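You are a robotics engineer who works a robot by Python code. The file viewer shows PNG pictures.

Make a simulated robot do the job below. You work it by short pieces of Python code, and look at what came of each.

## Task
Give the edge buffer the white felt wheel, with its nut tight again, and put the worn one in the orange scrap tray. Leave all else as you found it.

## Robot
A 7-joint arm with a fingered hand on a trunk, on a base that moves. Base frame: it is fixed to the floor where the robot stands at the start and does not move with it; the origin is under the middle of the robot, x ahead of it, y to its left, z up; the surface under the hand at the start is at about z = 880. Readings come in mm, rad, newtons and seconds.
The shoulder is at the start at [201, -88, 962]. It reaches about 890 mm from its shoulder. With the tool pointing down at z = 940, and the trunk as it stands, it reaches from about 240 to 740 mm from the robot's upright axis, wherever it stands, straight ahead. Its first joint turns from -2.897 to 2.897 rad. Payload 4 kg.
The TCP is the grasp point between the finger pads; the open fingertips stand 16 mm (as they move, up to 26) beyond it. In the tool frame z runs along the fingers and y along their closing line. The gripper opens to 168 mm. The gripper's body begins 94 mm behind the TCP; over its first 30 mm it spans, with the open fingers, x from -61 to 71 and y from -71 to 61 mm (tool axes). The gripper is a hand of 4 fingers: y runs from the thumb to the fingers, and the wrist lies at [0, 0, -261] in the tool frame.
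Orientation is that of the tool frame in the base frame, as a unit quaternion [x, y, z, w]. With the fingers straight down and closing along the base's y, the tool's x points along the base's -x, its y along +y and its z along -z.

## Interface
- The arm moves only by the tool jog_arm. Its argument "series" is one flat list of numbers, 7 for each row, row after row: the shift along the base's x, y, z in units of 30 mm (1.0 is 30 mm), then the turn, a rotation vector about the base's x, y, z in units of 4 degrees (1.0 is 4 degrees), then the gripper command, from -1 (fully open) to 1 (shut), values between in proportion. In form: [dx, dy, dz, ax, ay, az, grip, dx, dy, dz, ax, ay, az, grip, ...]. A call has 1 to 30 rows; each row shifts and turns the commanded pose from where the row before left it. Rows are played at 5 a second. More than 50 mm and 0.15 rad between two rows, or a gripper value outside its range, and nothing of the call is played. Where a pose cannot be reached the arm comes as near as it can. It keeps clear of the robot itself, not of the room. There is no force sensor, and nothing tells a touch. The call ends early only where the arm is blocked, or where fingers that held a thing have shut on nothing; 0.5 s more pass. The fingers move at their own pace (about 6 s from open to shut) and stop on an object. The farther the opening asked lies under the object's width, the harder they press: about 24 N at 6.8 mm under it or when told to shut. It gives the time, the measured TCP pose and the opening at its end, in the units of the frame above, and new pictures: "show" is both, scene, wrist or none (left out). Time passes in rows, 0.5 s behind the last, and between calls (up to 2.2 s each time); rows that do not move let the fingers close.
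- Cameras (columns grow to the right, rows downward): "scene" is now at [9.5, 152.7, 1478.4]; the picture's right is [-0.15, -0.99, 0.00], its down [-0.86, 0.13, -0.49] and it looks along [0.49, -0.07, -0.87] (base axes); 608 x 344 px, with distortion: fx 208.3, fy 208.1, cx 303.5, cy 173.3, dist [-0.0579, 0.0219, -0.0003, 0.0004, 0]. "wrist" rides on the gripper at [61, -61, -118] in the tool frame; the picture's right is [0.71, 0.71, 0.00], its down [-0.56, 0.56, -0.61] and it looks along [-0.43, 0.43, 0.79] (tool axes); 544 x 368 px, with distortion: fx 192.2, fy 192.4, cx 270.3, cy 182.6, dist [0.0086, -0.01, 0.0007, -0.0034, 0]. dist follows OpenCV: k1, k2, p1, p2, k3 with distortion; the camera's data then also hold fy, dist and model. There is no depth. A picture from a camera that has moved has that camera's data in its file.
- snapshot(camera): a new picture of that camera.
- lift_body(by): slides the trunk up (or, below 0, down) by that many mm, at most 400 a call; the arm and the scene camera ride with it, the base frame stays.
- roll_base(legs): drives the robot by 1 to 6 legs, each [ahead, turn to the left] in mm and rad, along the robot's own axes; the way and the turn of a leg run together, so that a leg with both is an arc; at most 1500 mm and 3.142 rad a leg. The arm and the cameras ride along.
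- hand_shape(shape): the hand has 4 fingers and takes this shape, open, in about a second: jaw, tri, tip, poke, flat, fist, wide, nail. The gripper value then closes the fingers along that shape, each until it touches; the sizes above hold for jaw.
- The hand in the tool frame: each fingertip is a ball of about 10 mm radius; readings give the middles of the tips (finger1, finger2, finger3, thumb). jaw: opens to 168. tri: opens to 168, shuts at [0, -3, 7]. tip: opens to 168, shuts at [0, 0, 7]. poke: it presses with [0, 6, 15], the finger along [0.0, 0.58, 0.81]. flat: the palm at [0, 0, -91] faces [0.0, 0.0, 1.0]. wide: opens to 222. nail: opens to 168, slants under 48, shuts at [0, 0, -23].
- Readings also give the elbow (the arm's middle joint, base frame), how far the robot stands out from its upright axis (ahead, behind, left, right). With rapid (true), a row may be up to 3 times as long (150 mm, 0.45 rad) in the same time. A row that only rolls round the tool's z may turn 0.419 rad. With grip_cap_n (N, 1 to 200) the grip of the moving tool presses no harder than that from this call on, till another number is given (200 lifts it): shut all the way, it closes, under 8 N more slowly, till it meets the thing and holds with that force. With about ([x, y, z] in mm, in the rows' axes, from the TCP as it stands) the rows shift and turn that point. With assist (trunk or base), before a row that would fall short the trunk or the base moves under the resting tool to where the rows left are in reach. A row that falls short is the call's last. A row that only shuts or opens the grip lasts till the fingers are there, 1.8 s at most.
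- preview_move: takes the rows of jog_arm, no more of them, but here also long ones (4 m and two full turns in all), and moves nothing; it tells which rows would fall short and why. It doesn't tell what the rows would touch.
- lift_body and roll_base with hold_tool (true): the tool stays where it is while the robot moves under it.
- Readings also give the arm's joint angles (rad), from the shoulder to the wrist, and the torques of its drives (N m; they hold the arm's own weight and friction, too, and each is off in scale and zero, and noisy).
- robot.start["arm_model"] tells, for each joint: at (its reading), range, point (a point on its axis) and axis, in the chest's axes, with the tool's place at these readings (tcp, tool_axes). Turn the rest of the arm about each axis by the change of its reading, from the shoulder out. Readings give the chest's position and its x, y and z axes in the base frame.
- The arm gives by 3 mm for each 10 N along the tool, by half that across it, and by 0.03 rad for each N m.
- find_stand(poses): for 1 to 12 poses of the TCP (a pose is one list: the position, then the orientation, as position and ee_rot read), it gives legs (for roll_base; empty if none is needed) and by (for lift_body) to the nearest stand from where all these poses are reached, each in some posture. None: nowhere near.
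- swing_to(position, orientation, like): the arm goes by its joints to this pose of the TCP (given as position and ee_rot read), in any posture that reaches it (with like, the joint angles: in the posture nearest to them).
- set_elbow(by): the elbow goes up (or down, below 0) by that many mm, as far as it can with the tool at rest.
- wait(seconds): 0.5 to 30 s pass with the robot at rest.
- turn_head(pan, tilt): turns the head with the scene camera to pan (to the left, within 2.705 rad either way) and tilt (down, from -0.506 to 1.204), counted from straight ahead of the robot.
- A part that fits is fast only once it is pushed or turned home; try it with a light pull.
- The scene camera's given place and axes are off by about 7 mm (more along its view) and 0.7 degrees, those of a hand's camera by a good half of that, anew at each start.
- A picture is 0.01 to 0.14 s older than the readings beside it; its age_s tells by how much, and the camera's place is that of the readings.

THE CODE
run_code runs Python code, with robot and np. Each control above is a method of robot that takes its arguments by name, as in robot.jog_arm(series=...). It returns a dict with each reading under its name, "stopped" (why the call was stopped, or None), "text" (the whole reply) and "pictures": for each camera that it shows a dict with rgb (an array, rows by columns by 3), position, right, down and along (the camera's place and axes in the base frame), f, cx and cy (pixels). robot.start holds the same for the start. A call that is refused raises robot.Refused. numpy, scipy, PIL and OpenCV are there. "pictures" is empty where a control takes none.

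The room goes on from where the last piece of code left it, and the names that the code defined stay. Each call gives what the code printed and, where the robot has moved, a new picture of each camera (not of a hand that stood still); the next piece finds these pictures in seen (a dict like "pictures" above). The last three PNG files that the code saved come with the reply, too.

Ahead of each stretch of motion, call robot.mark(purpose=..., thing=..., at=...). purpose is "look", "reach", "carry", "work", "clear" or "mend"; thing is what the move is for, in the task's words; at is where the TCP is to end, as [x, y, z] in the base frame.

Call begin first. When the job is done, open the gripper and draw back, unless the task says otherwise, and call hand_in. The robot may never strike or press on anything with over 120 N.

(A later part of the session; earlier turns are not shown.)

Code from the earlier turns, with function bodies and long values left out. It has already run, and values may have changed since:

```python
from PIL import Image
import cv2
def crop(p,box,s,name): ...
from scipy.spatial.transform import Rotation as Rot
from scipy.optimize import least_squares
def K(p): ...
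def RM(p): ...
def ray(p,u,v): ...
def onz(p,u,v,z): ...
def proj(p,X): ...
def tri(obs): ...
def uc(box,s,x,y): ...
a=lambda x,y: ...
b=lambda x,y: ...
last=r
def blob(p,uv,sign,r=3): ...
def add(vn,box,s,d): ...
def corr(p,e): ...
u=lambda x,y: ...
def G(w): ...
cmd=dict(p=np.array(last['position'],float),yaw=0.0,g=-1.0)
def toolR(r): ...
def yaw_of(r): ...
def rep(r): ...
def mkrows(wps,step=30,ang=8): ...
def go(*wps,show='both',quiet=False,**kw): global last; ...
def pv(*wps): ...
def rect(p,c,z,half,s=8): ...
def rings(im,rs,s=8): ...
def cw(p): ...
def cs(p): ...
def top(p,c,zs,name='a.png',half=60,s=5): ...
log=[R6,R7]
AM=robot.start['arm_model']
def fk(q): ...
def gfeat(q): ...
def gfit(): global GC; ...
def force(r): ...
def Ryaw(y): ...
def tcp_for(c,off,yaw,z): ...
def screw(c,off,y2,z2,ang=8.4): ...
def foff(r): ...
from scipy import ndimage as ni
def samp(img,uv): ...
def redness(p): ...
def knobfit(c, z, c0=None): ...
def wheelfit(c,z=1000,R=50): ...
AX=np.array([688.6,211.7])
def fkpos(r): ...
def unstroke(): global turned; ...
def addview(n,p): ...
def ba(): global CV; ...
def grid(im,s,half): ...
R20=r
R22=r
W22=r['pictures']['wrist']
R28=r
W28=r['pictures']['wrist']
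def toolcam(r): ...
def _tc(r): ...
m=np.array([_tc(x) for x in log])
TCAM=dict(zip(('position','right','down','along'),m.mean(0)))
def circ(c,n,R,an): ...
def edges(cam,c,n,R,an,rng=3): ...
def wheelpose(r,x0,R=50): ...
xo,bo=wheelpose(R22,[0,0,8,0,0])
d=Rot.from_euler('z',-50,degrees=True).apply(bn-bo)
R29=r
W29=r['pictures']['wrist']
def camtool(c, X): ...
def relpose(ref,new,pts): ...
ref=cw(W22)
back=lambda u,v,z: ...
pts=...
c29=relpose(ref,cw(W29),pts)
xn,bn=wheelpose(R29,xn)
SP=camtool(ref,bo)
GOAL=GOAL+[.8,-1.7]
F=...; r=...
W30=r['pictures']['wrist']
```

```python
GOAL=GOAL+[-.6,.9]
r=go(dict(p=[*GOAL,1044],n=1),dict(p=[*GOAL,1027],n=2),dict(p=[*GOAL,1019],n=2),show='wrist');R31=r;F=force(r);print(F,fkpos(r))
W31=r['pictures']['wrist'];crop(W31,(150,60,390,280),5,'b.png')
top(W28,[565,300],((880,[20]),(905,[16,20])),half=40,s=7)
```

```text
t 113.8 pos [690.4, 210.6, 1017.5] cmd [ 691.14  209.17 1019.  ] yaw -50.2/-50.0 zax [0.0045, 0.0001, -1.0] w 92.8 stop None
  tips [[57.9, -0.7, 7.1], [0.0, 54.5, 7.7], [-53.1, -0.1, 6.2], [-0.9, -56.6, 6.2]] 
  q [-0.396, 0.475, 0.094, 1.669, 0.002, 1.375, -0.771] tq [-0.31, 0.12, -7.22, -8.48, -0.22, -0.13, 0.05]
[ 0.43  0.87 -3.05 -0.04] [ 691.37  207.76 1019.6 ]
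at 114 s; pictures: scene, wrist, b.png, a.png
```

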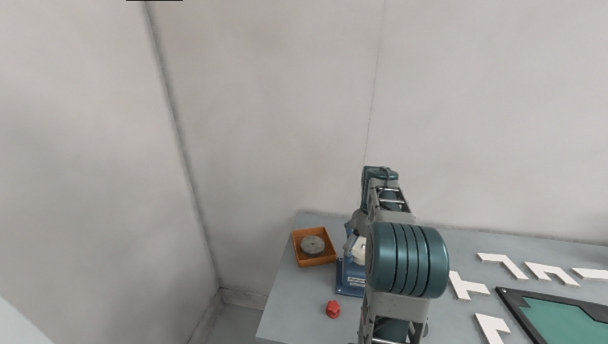

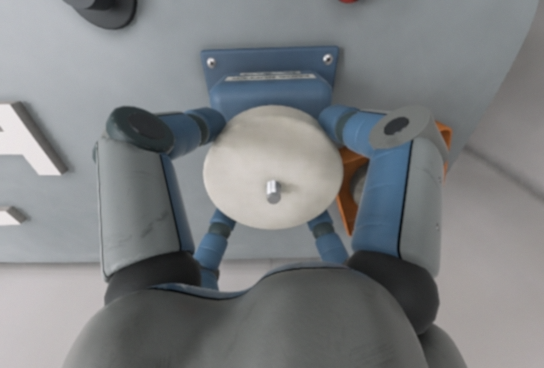

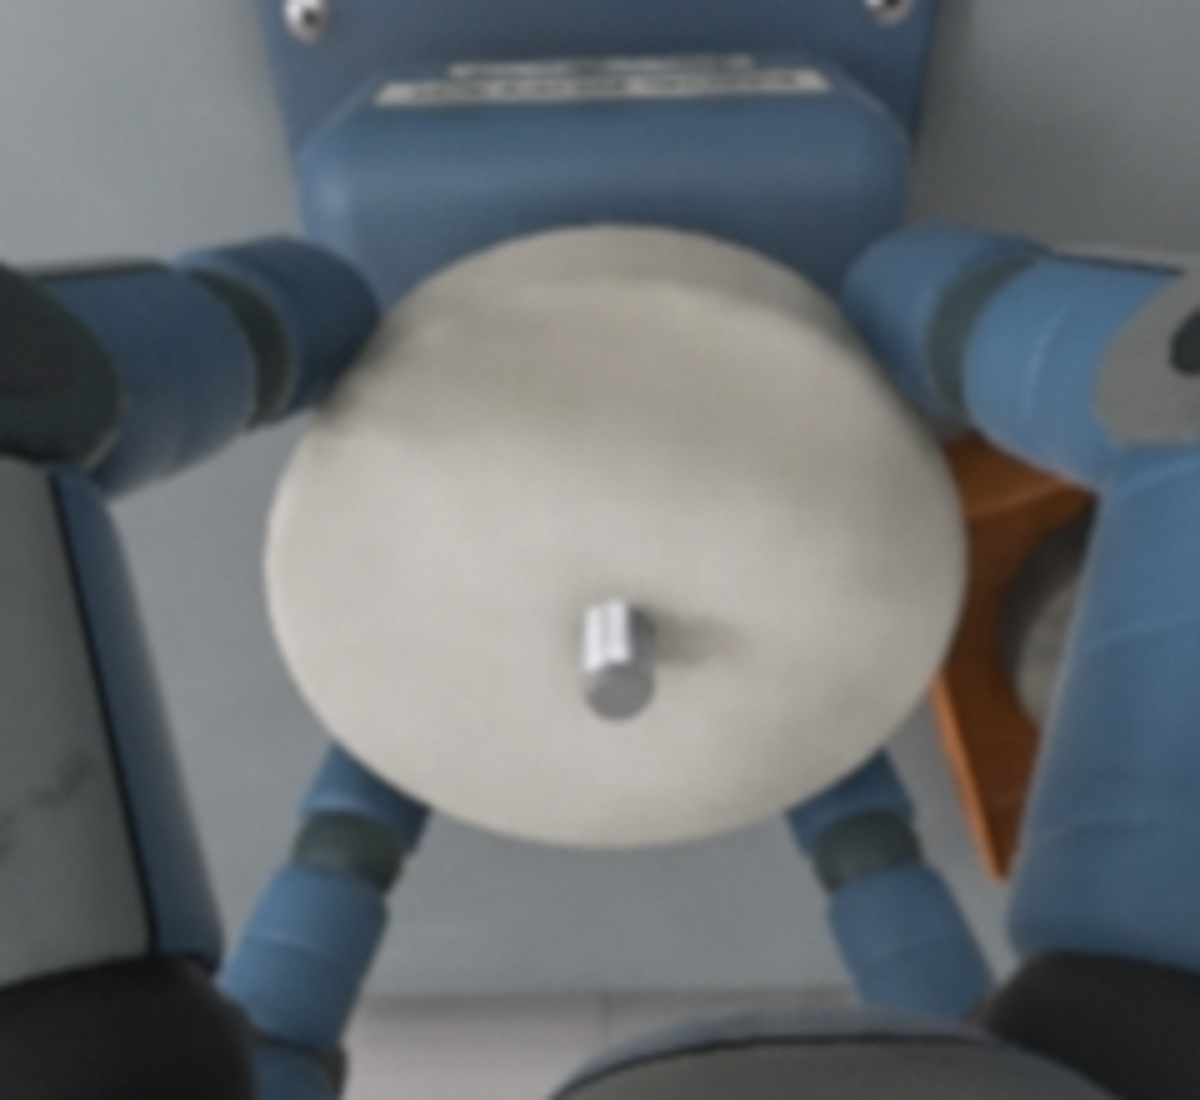

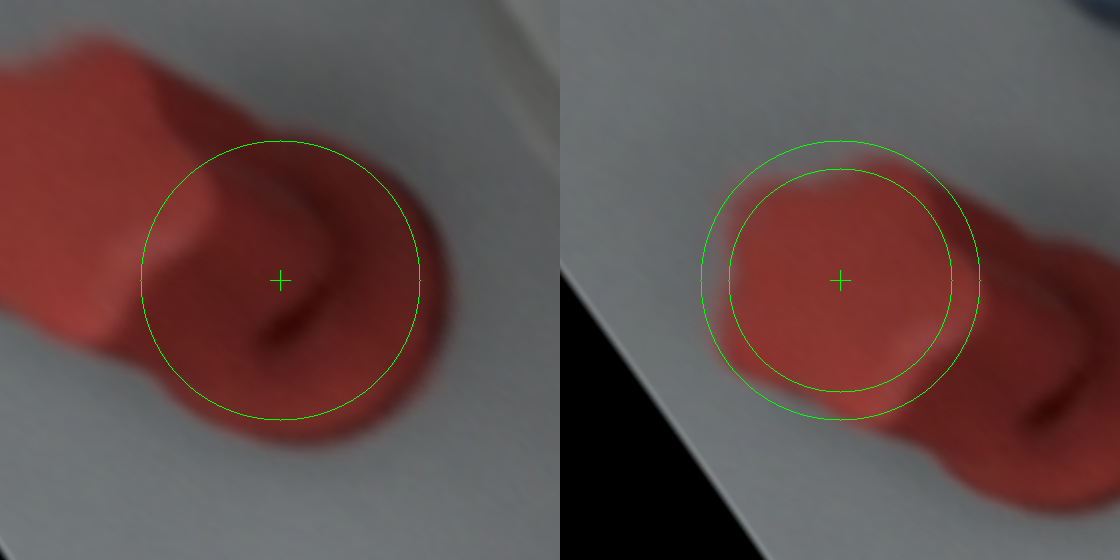

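```python
robot.mark(purpose='clear',thing='white felt wheel',at=[*GOAL,1078])
r=go(dict(p=[*GOAL,1021],g=G(114),n=1),dict(n=1),dict(p=[689.5,211,1078],n=3),show='wrist');R32=r;W32=r['pictures']['wrist']
KP=np.array([563.,299.5])
robot.mark(purpose='reach',thing='nut',at=[*KP,903])
r=go(dict(p=[665,228,1082],yaw=-46,g=G(66),n=1),dict(p=[605,270,1072],yaw=-30,n=2),dict(p=[570,295,1025],yaw=-14,n=2),dict(p=[*KP,975],yaw=0,n=2),dict(p=[*KP,932],yaw=5,n=2),show='wrist');R33=r;W33=r['pictures']['wrist'];print(fkpos(r),force(r))
top(W33,KP,((878,[20,22]),(905,[16,20])),half=40,s=7)
crop(W32,(180,70,360,250),6,'b.png')
```

```text
t 115.3 pos [688.4, 211.6, 1075.7] cmd [ 689.5  211.  1078. ] yaw -50.2/-50.0 zax [0.0018, -0.0008, -1.0] w 113.9 stop None
  tips [[67.2, 0.0, 6.7], [-0.1, 66.0, 6.8], [-67.0, -0.6, 7.1], [-0.1, -67.3, 5.2]] 
  q [-0.368, 0.426, 0.087, 1.482, 0.019, 1.574, -0.77] tq [0.56, -0.07, -7.48, -10.05, -0.09, 0.05, 0.05]
t 117.6 pos [560.7, 299.9, 932.0] cmd [563.  299.5 932. ] yaw 4.8/5.0 zax [0.0062, -0.0037, -1.0] w 64.7 stop None
  tips [[41.8, 0.1, 7.3], [-0.1, 41.4, 7.0], [-42.4, -0.1, 6.6], [-0.7, -42.1, 6.4]] 
  q [-0.503, 0.291, -0.267, 2.363, 0.007, 1.042, -1.445] tq [-0.53, 0.33, -3.61, -8.73, 0.2, -0.02, 0.05]
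[562.76 298.96 931.27] [-0.   -0.43  0.28 -0.05]
at 118 s; pictures: scene, wrist, a.png, b.png
```

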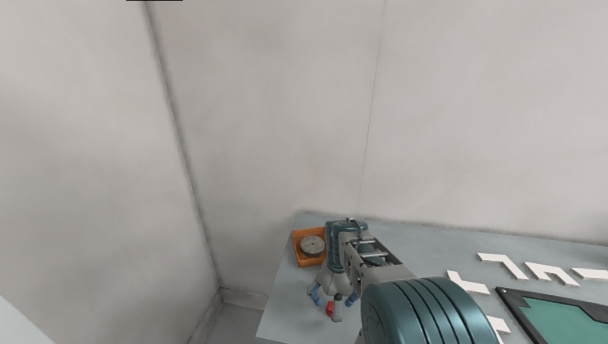

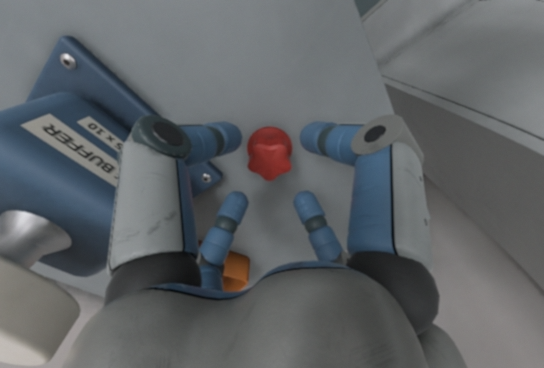

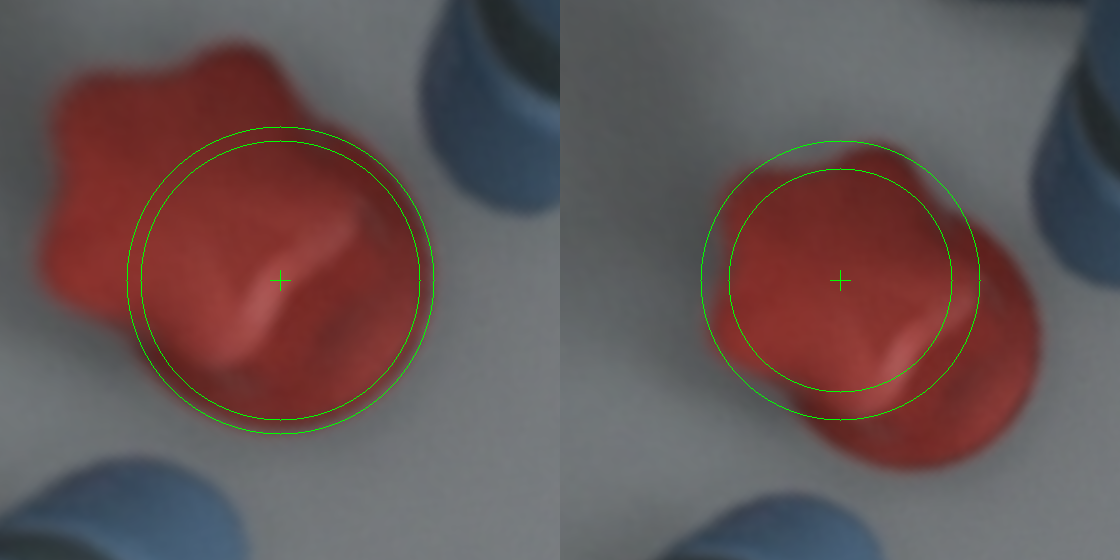

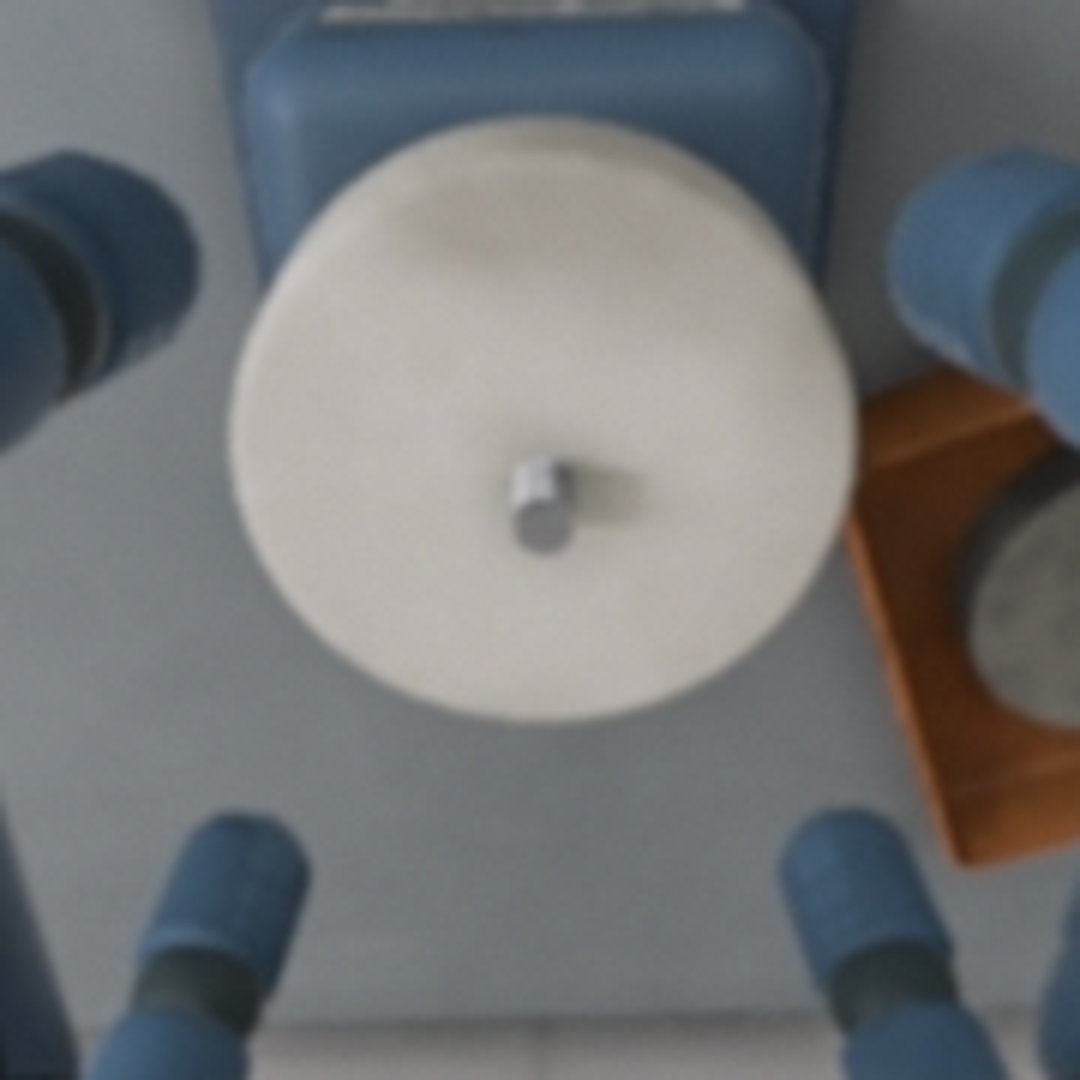

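```python
KP=np.array([564.8,298.8])
r=go(dict(p=[*KP,912],g=G(54),n=1),dict(p=[*KP,902],n=2),dict(g=1,n=1),dict(n=1),show='wrist');R34=r;print(force(r),foff(r),fkpos(r));W34=r['pictures']['wrist']
crop(W34,(180,70,360,250),7,'a.png')
assert 28<r['grip_width']<40
off=foff(r);AXC=np.array([688.1,211.0])
goal=tcp_for(AXC,off,126,1075)
robot.mark(purpose='carry',thing='nut',at=[*goal[:2],1057])
r=go(dict(p=[*KP,925],n=2),dict(p=[566,298,1040],yaw=30,n=4),dict(p=[600,274,1086],yaw=62,n=4),dict(p=[675,220,1090],yaw=110,n=6),dict(p=goal,yaw=126,n=3));R35=r;print(force(r),foff(r),fkpos(r));W35=r['pictures']['wrist'];S35=r['pictures']['scene']
crop(W35,(180,70,360,250),7,'b.png');crop(S35,(330,210,400,280),12,'c.png')
```

```text
t 120.0 pos [564.3, 298.3, 899.8] cmd [564.8 298.8 902. ] yaw 4.7/5.0 zax [0.0042, -0.0038, -1.0] w 35.2 stop None
  tips [[25.7, 0.3, 6.5], [-0.2, 26.1, 6.4], [-24.8, 0.3, 6.4], [-0.3, -23.6, 4.9]] 
  q [-0.494, 0.284, -0.202, 2.423, 0.005, 0.916, -1.447] tq [-0.07, 0.13, -4.13, -8.78, 0.08, -0.06, -0.01]
[ 0.21 -0.28  1.88  0.01] [0.45 1.25] [564.77 297.73 900.68]
t 124.4 pos [674.2, 219.2, 1086.6] cmd [ 688.85  212.1  1075.  ] yaw 110.6/126.0 zax [0.0043, -0.0078, -1.0] w 35.1 stop None
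  tips [[25.7, 0.3, 6.5], [-0.2, 26.1, 6.4], [-24.8, 0.3, 6.4], [-0.4, -25.4, 6.1]] 
  q [0.667, -1.047, 0.265, 1.21, -0.115, 1.667, -3.002] tq [-0.57, 0.01, -9.75, -9.5, 0.12, -0.18, -0.05]
[0.68 0.4  0.32 0.03] [0.45 0.35] [ 675.53  216.72 1088.13]
at 124 s; pictures: scene, wrist, a.png, b.png, c.png
```

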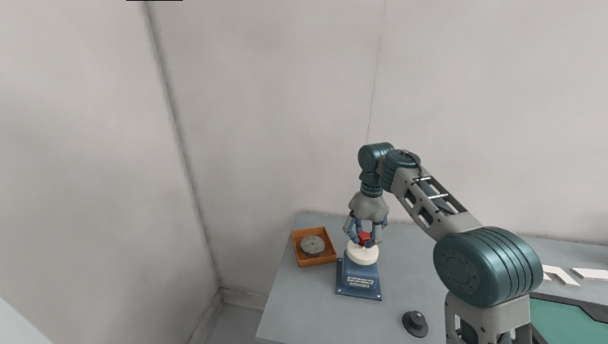

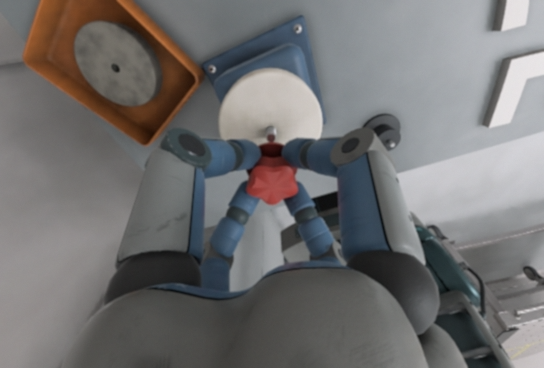

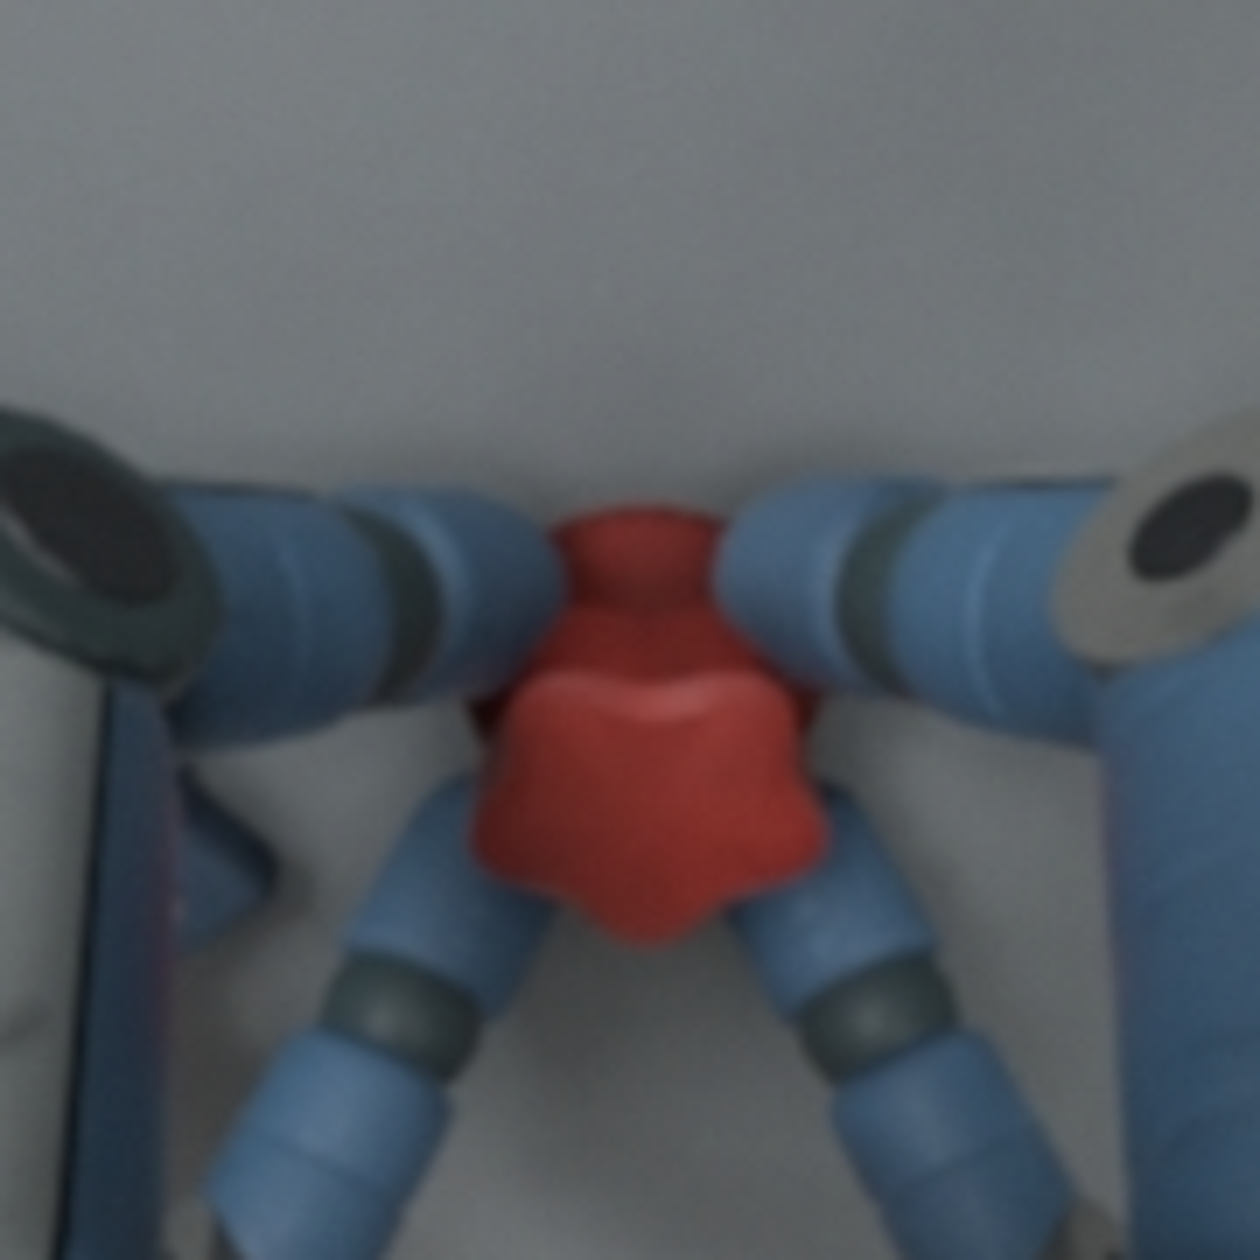

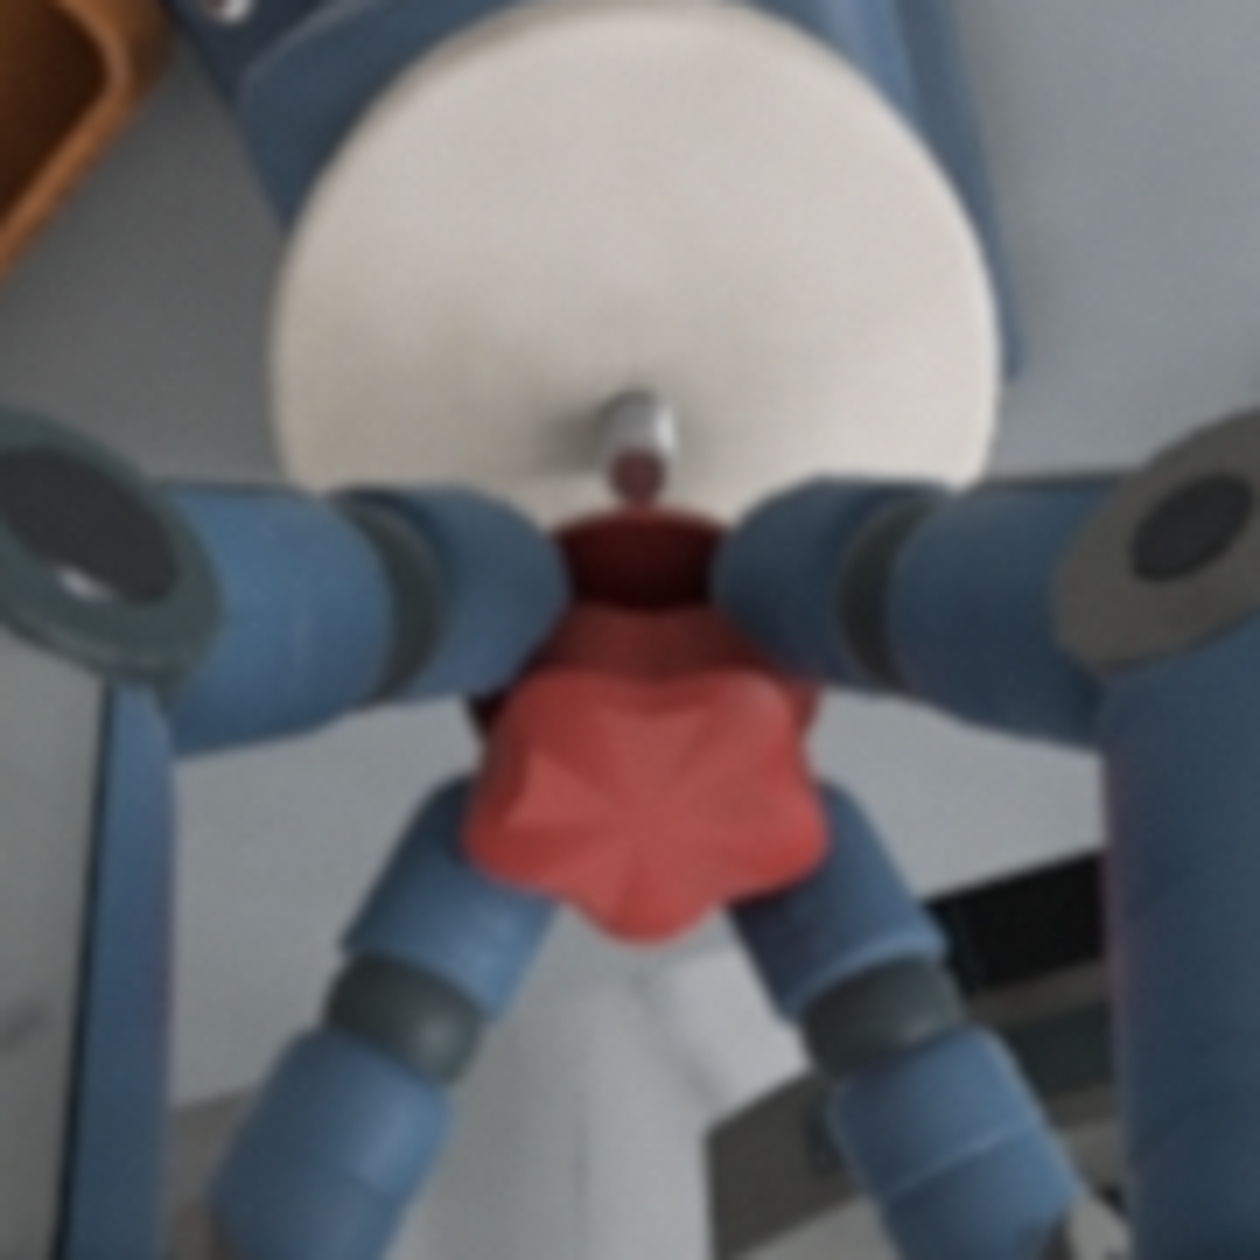

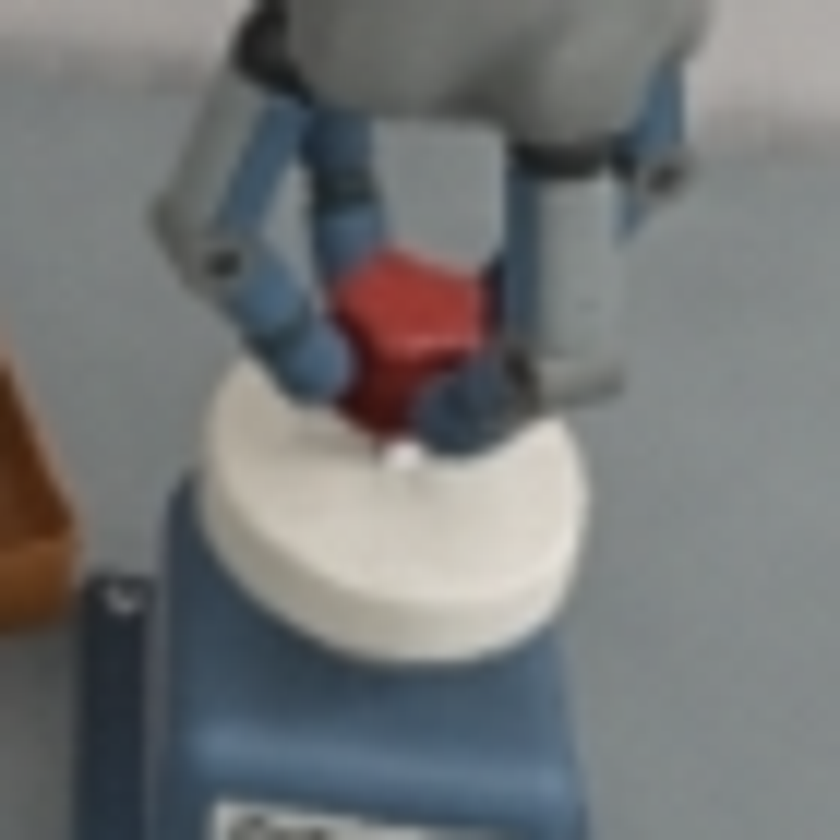

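```python
print(R35['text'])
c=cw(W35)
for z in (1044,1046): print(onz(c,*uc((180,70),7,637,477),z))
top(W35,AX,((1026,[5,50]),(1046,[4])),s=6)
# knob in the hand: compare with pictures where it was on the thread
def tv(r,z): return rings(rect(toolcam(r),[0,0],z,30,7),[16,20,22],7)
sel=[log[0],log[4],log[10],log[15],R35]
Image.fromarray(np.vstack([np.hstack([tv(x,z) for x in sel]) for z in (4,-22)])).save('b.png')
for x in sel: print(foff(x))
```

```text
t: 124.4
position: [674.2, 219.2, 1086.6]
ee_rot: [0.822, -0.569, 0.004, 0.002]
grip_width: 35.1
shape: jaw
fingertips: [[25.7, 0.3, 6.5], [-0.2, 26.1, 6.4], [-24.8, 0.3, 6.4], [-0.4, -25.4, 6.1]]
joint angles: [0.667, -1.047, 0.265, 1.21, -0.115, 1.667, -3.002]
joint torques: [-0.57, 0.01, -9.75, -9.5, 0.12, -0.18, -0.05]
elbow: [416.8, 107.5, 1282.7]
out of reach, approached as far as the arm can: row 17 (row 17: joint 7 at its end (1 is at the shoulder); short by 7.0 mm and 0.087 rad)
joints allow a turn about the tool's z of: [5.934, 0.0]
trunk travel left (down, up): [-526.0, 64.0]
robot x, y, heading: [130.5, 170.6, 0.0]
stands out: [650.0, 257.0, 267.0, 267.0]
chest position: [128.8, 171.0, 1042.0]
chest axes: [[1.0, 0.0027, -0.0001], [-0.0027, 1.0, 0.0], [0.0001, 0.0, 1.0]]
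head pan, tilt: [0.099, 0.449]
[ 689.77  211.36 1044.  ]
[ 690.58  211.01 1046.  ]
[-2.15  2.  ]
[-1.05  1.8 ]
[ 0.25 -0.5 ]
[ 0.6 -1.3]
[0.45 0.35]
at 124 s; pictures: a.png
```

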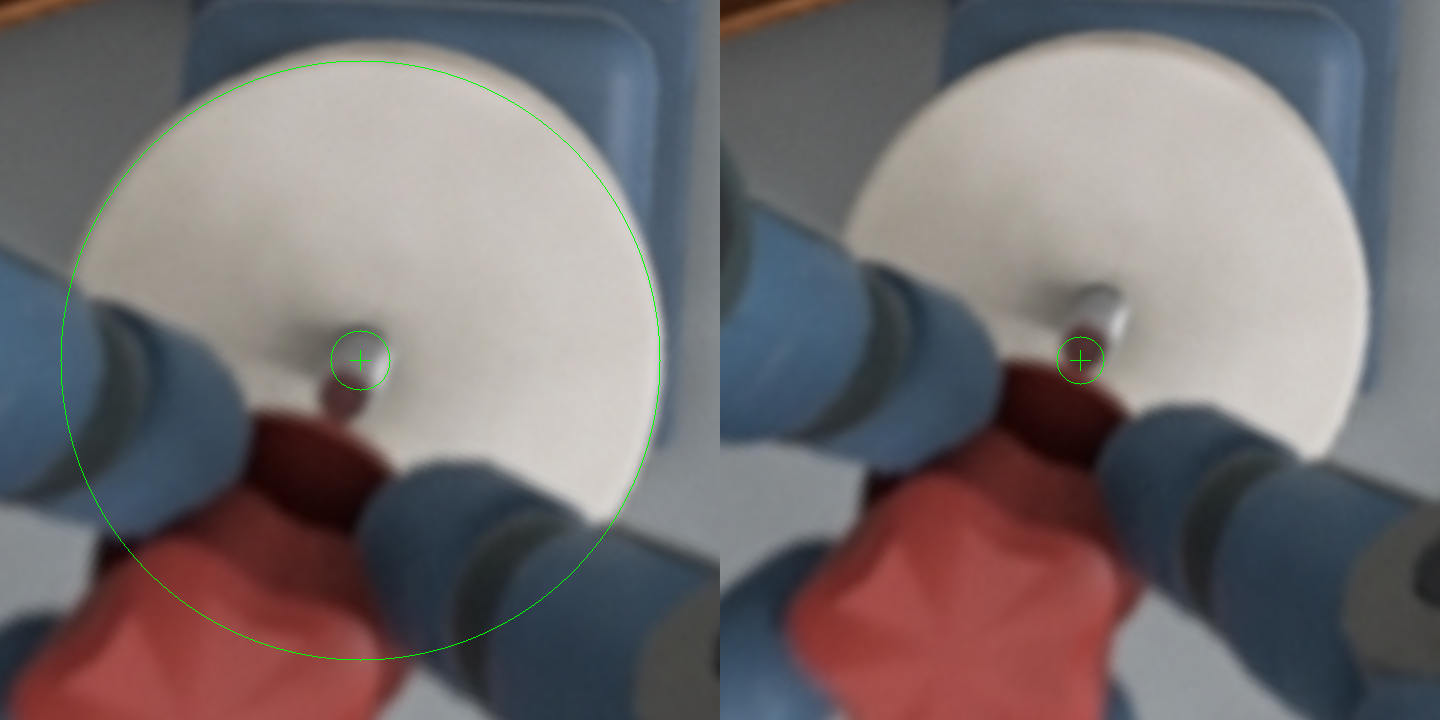

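```python
def fkR(q):
    R=np.eye(3)
    for i in range(7):
        a=R@np.array(AM['axis'][i]);R=Rot.from_rotvec(a/np.linalg.norm(a)*(q[i]-AM['at'][i])).as_matrix()@R
    return R@np.array(AM['tool_axes']).T
for x in (R29,R31,R33,R34,R35): print(np.round(fkR(x['joint angles'])[:,2],4).tolist())
import re
def cmdpos():
    P=[]
    for k in range(5):
        t=robot.preview_move(series=[k*.2/30,k*.2/30,k*.2/30,0,0,-1,1])['text'];T=np.array(eval(t.split('(base frame): ')[1].split('\n')[0]));P.append(T-k*.2)
    T=np.mean(P,0);return T,T.mean(0)-toolR(last)@np.mean(last['fingertips'],0),np.degrees(np.arctan2(*(T[2]-T[0])[1::-1]))+4
print(cmdpos())
def tv(r,z): return rings(rect(toolcam(r),[0,0],z,30,5),[16,20,22],5)
Image.fromarray(np.vstack([np.hstack([tv(x,z) for x in sel]) for z in (4,-22)])).save('b.png')
```

```text
[-0.0005, -0.0016, -1.0]
[0.0036, -0.0006, -1.0]
[0.0042, -0.0027, -1.0]
[0.0051, -0.002, -1.0]
[0.0043, -0.0101, -0.9999]
(array([[ 681.4,  195.6, 1081.8],
       [ 649.4,  212.2, 1081.4],
       [ 667.2,  243.6, 1081.2],
       [ 698.2,  226.8, 1081.6]]), array([ 674.3 ,  219.78, 1087.85]), np.float64(110.47997328184599))
at 124 s; pictures: scene, wrist, b.png
```

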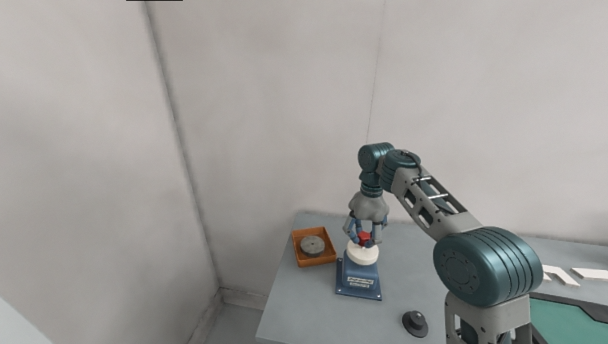

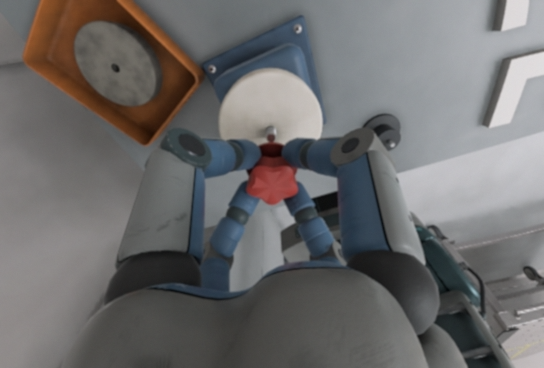

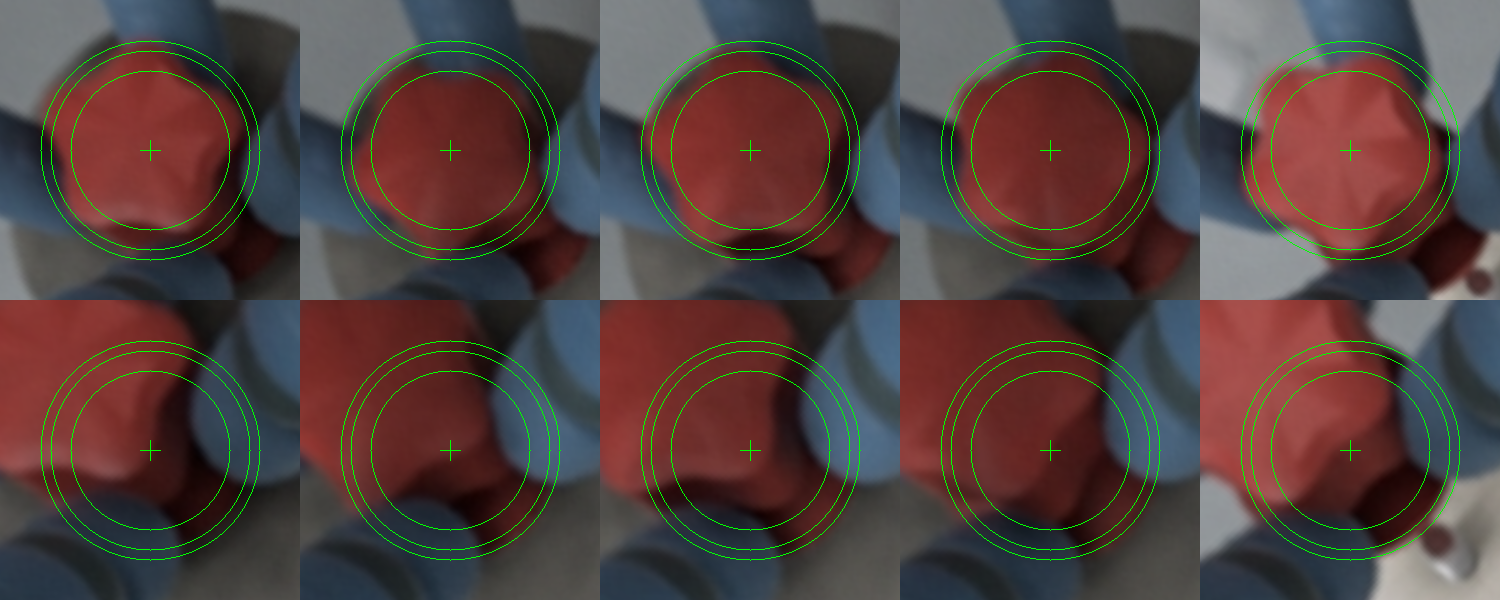

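```python
cmd.update(p=np.array([674.3,219.8,1087.85]),yaw=110.5)
AX=np.array([688.1,211.5]);off=np.array([.4,.6])
goal=tcp_for(AX,off,100,1073)
rows,p_,y_,g_=mkrows([dict(p=goal+[-1,.5,6],yaw=101,n=2),dict(p=goal,yaw=100,n=1)]);rows=np.array(rows)
rows[0,3]=np.degrees(.0085)/4;rows[0,4]=np.degrees(.0035)/4
r=robot.jog_arm(series=rows.ravel().tolist(),show='both');cmd.update(p=p_,yaw=y_);last=r;rep(r);print(force(r),fkpos(r),np.round(fkR(r['joint angles'])[:,2],4).tolist());print('reach' in r['text'])
R36=r;W36=r['pictures']['wrist']
def wheel_in_tool(r,x0):
    cam=toolcam(r);a0=np.radians(-135);x=np.array(x0,float);n=np.diag([-1,1,-1.])@fkR(r['joint angles']).T@[0,0,1]
    parts=[(0,50,a0+np.radians(np.r_[np.arange(-128,-106,3),np.arange(107,129,3)])),(-25,50,a0+np.radians(np.arange(-48,49,3)))]
    for it in range(4):
        Es=[edges(cam,x+dz*n,n,R_,an,4 if it<1 else 2) for dz,R_,an in parts]
        f=lambda x:np.concatenate([((proj(cam,circ(x+dz*n,n,R_,an))-e[0])*e[1]).sum(1)*np.clip(e[2],0,1) for (dz,R_,an),e in zip(parts,Es)]+[[(x[2]-x0[2])*.3]])
        s=least_squares(f,x,loss='soft_l1',f_scale=.2);x=s.x
    return x,np.median(abs(s.fun))
print(wheel_in_tool(r,[0,1,1026.5-fkpos(r)[2]]))
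for x in log[10:]: print(foff(x)*[-1,1],wheel_in_tool(x,[0,1,1026.5-fkpos(x)[2]]),1026.5-fkpos(x)[2])
crop(W36,(180,70,360,250),7,'b.png');crop(r['pictures']['scene'],(330,210,400,280),12,'c.png')
```

```text
t 125.5 pos [688.8, 211.4, 1073.2] cmd [ 688.62  212.   1073.  ] yaw 100.0/100.0 zax [-0.0002, 0.0028, -1.0] w 35.2 stop None
  tips [[25.7, 0.3, 6.5], [-0.2, 26.1, 6.4], [-24.8, 0.3, 6.4], [-0.4, -25.4, 6.1]] 
  q [0.656, -1.023, 0.29, 1.227, 0.021, 1.625, -2.971] tq [-0.92, 0.35, -9.6, -10.12, -0.04, -0.04, -0.02]
[0.47 0.48 0.13 0.02] [ 689.24  210.15 1073.62] [-0.0008, 0.001, -1.0]
False
(array([  0.48,   0.28, -47.57]), np.float64(0.1979421685305351))
[-0.25 -0.5 ] (array([  0.32,   0.58, -28.08]), np.float64(0.10021677006931587)) -26.912636482148628
[-0.25 -0.15] (array([  0.44,   0.52, -29.09]), np.float64(0.0999422820506988)) -28.900552593928296
[-0.25 -0.15] (array([  0.39,   0.43, -29.54]), np.float64(0.13047656235080607)) -29.271503957666937
[-0.25 -0.15] (array([  0.1 ,   0.3 , -29.58]), np.float64(0.1052062450046364)) -29.409889807507625
[-0.25 -0.15] (array([  0.32,   0.52, -30.63]), np.float64(0.09831456530007118)) -30.49369089933589
[-0.6 -1.3] (array([  0.07,   0.2 , -29.37]), np.float64(0.10728941192520551)) -28.677105479896
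[-0.35 -1.45] (array([  0.14,  -0.49, -29.88]), np.float64(0.10093806343222589)) -29.52830367797401
[-0.45 -1.4 ] (array([ -0.63,  -0.84, -33.91]), np.float64(0.10342558913144242)) -33.66611428356282
at 126 s; pictures: scene, wrist, b.png, c.png
```

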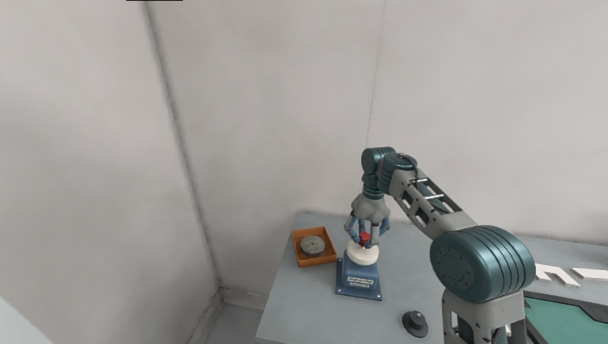

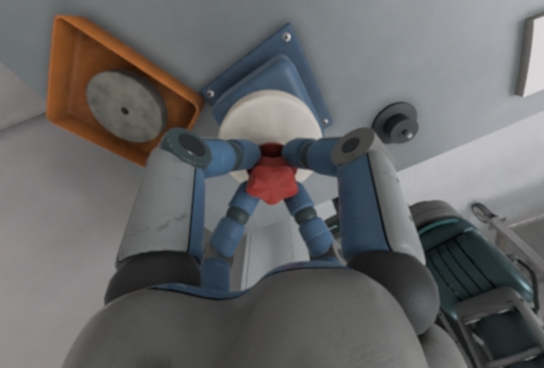

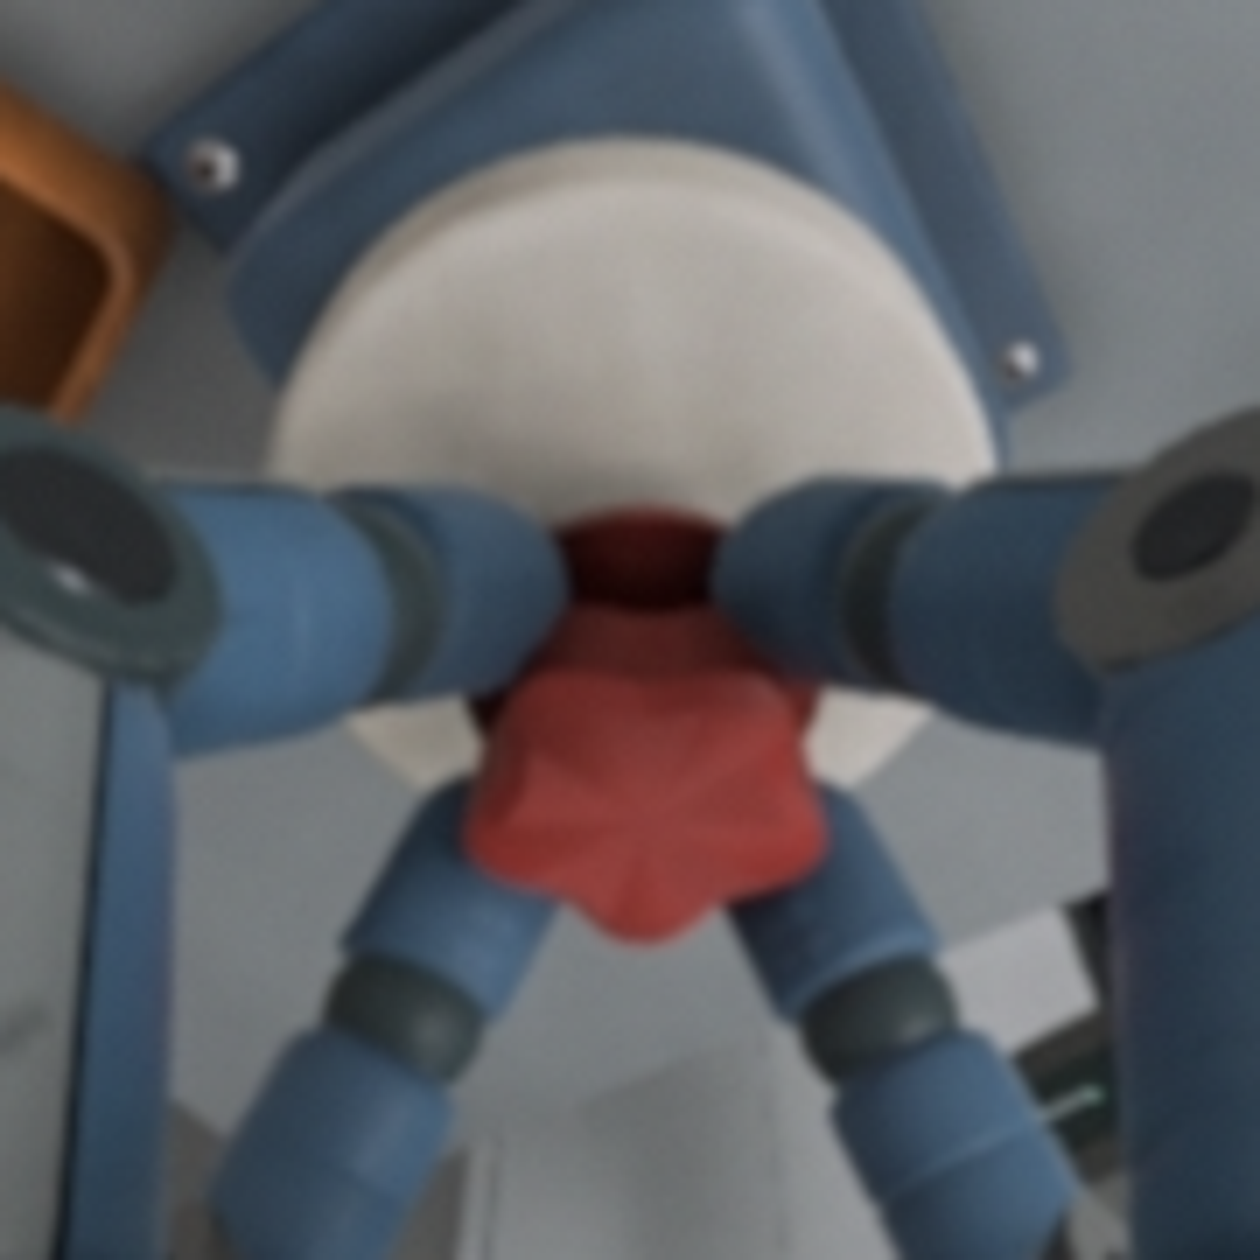

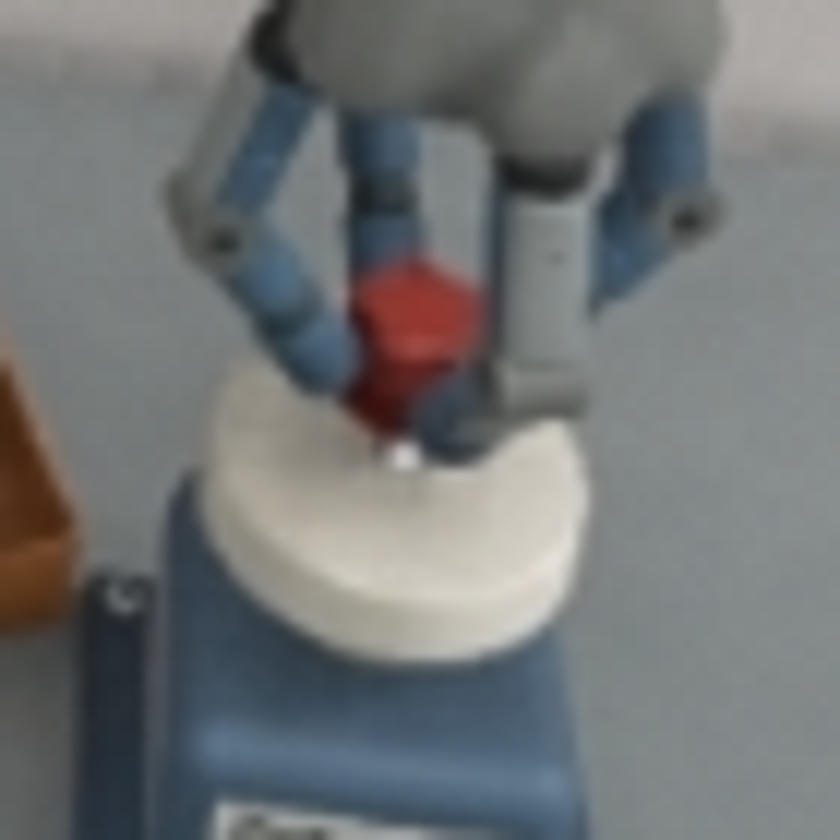

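```python
g2=cmd['p'][:2]+[.6,.4]
r=go(dict(p=[*g2,1070],n=1),dict(p=[*g2,1061],n=3),show='wrist');F=force(r);print(F,fkpos(r))
if F[2]>-4:
    r=go(dict(p=[*g2,1055],n=2),show='wrist');F=force(r);print(F,fkpos(r))
R37=r;print(wheel_in_tool(r,[0,1,1026.5-fkpos(r)[2]]))
crop(r['pictures']['wrist'],(180,70,360,250),7,'b.png')
```

```text
t 126.9 pos [687.7, 211.7, 1060.5] cmd [ 689.22  212.4  1061.  ] yaw 100.2/100.0 zax [0.0, -0.0, -1.0] w 35.0 stop None
  tips [[25.7, 0.3, 6.5], [-0.2, 26.1, 6.4], [-24.8, 0.3, 6.4], [-0.4, -25.4, 6.1]] 
  q [0.674, -1.047, 0.295, 1.264, 0.038, 1.583, -2.981] tq [0.42, 0.3, -10.14, -9.94, 0.02, -0.18, 0.0]
[ 0.95 -0.53  0.51  0.  ] [ 689.94  209.77 1061.09]
t 127.8 pos [687.7, 211.7, 1056.4] cmd [ 689.22  212.4  1055.  ] yaw 100.2/100.0 zax [0.0, -0.0, -1.0] w 34.9 stop None
  tips [[25.7, 0.3, 6.5], [-0.2, 26.1, 6.4], [-24.8, 0.3, 6.4], [-0.4, -25.4, 6.1]] 
  q [0.757, -1.136, 0.347, 1.218, -0.028, 1.578, -2.909] tq [-0.34, 0.81, -9.94, -9.11, 0.21, -0.43, -0.07]
[ 2.23 -0.72 -1.93  0.05] [ 689.74  210.59 1053.3 ]
(array([ -0.5 ,   0.69, -29.36]), np.float64(0.12048156597652088))
at 128 s; pictures: scene, wrist, b.png
```

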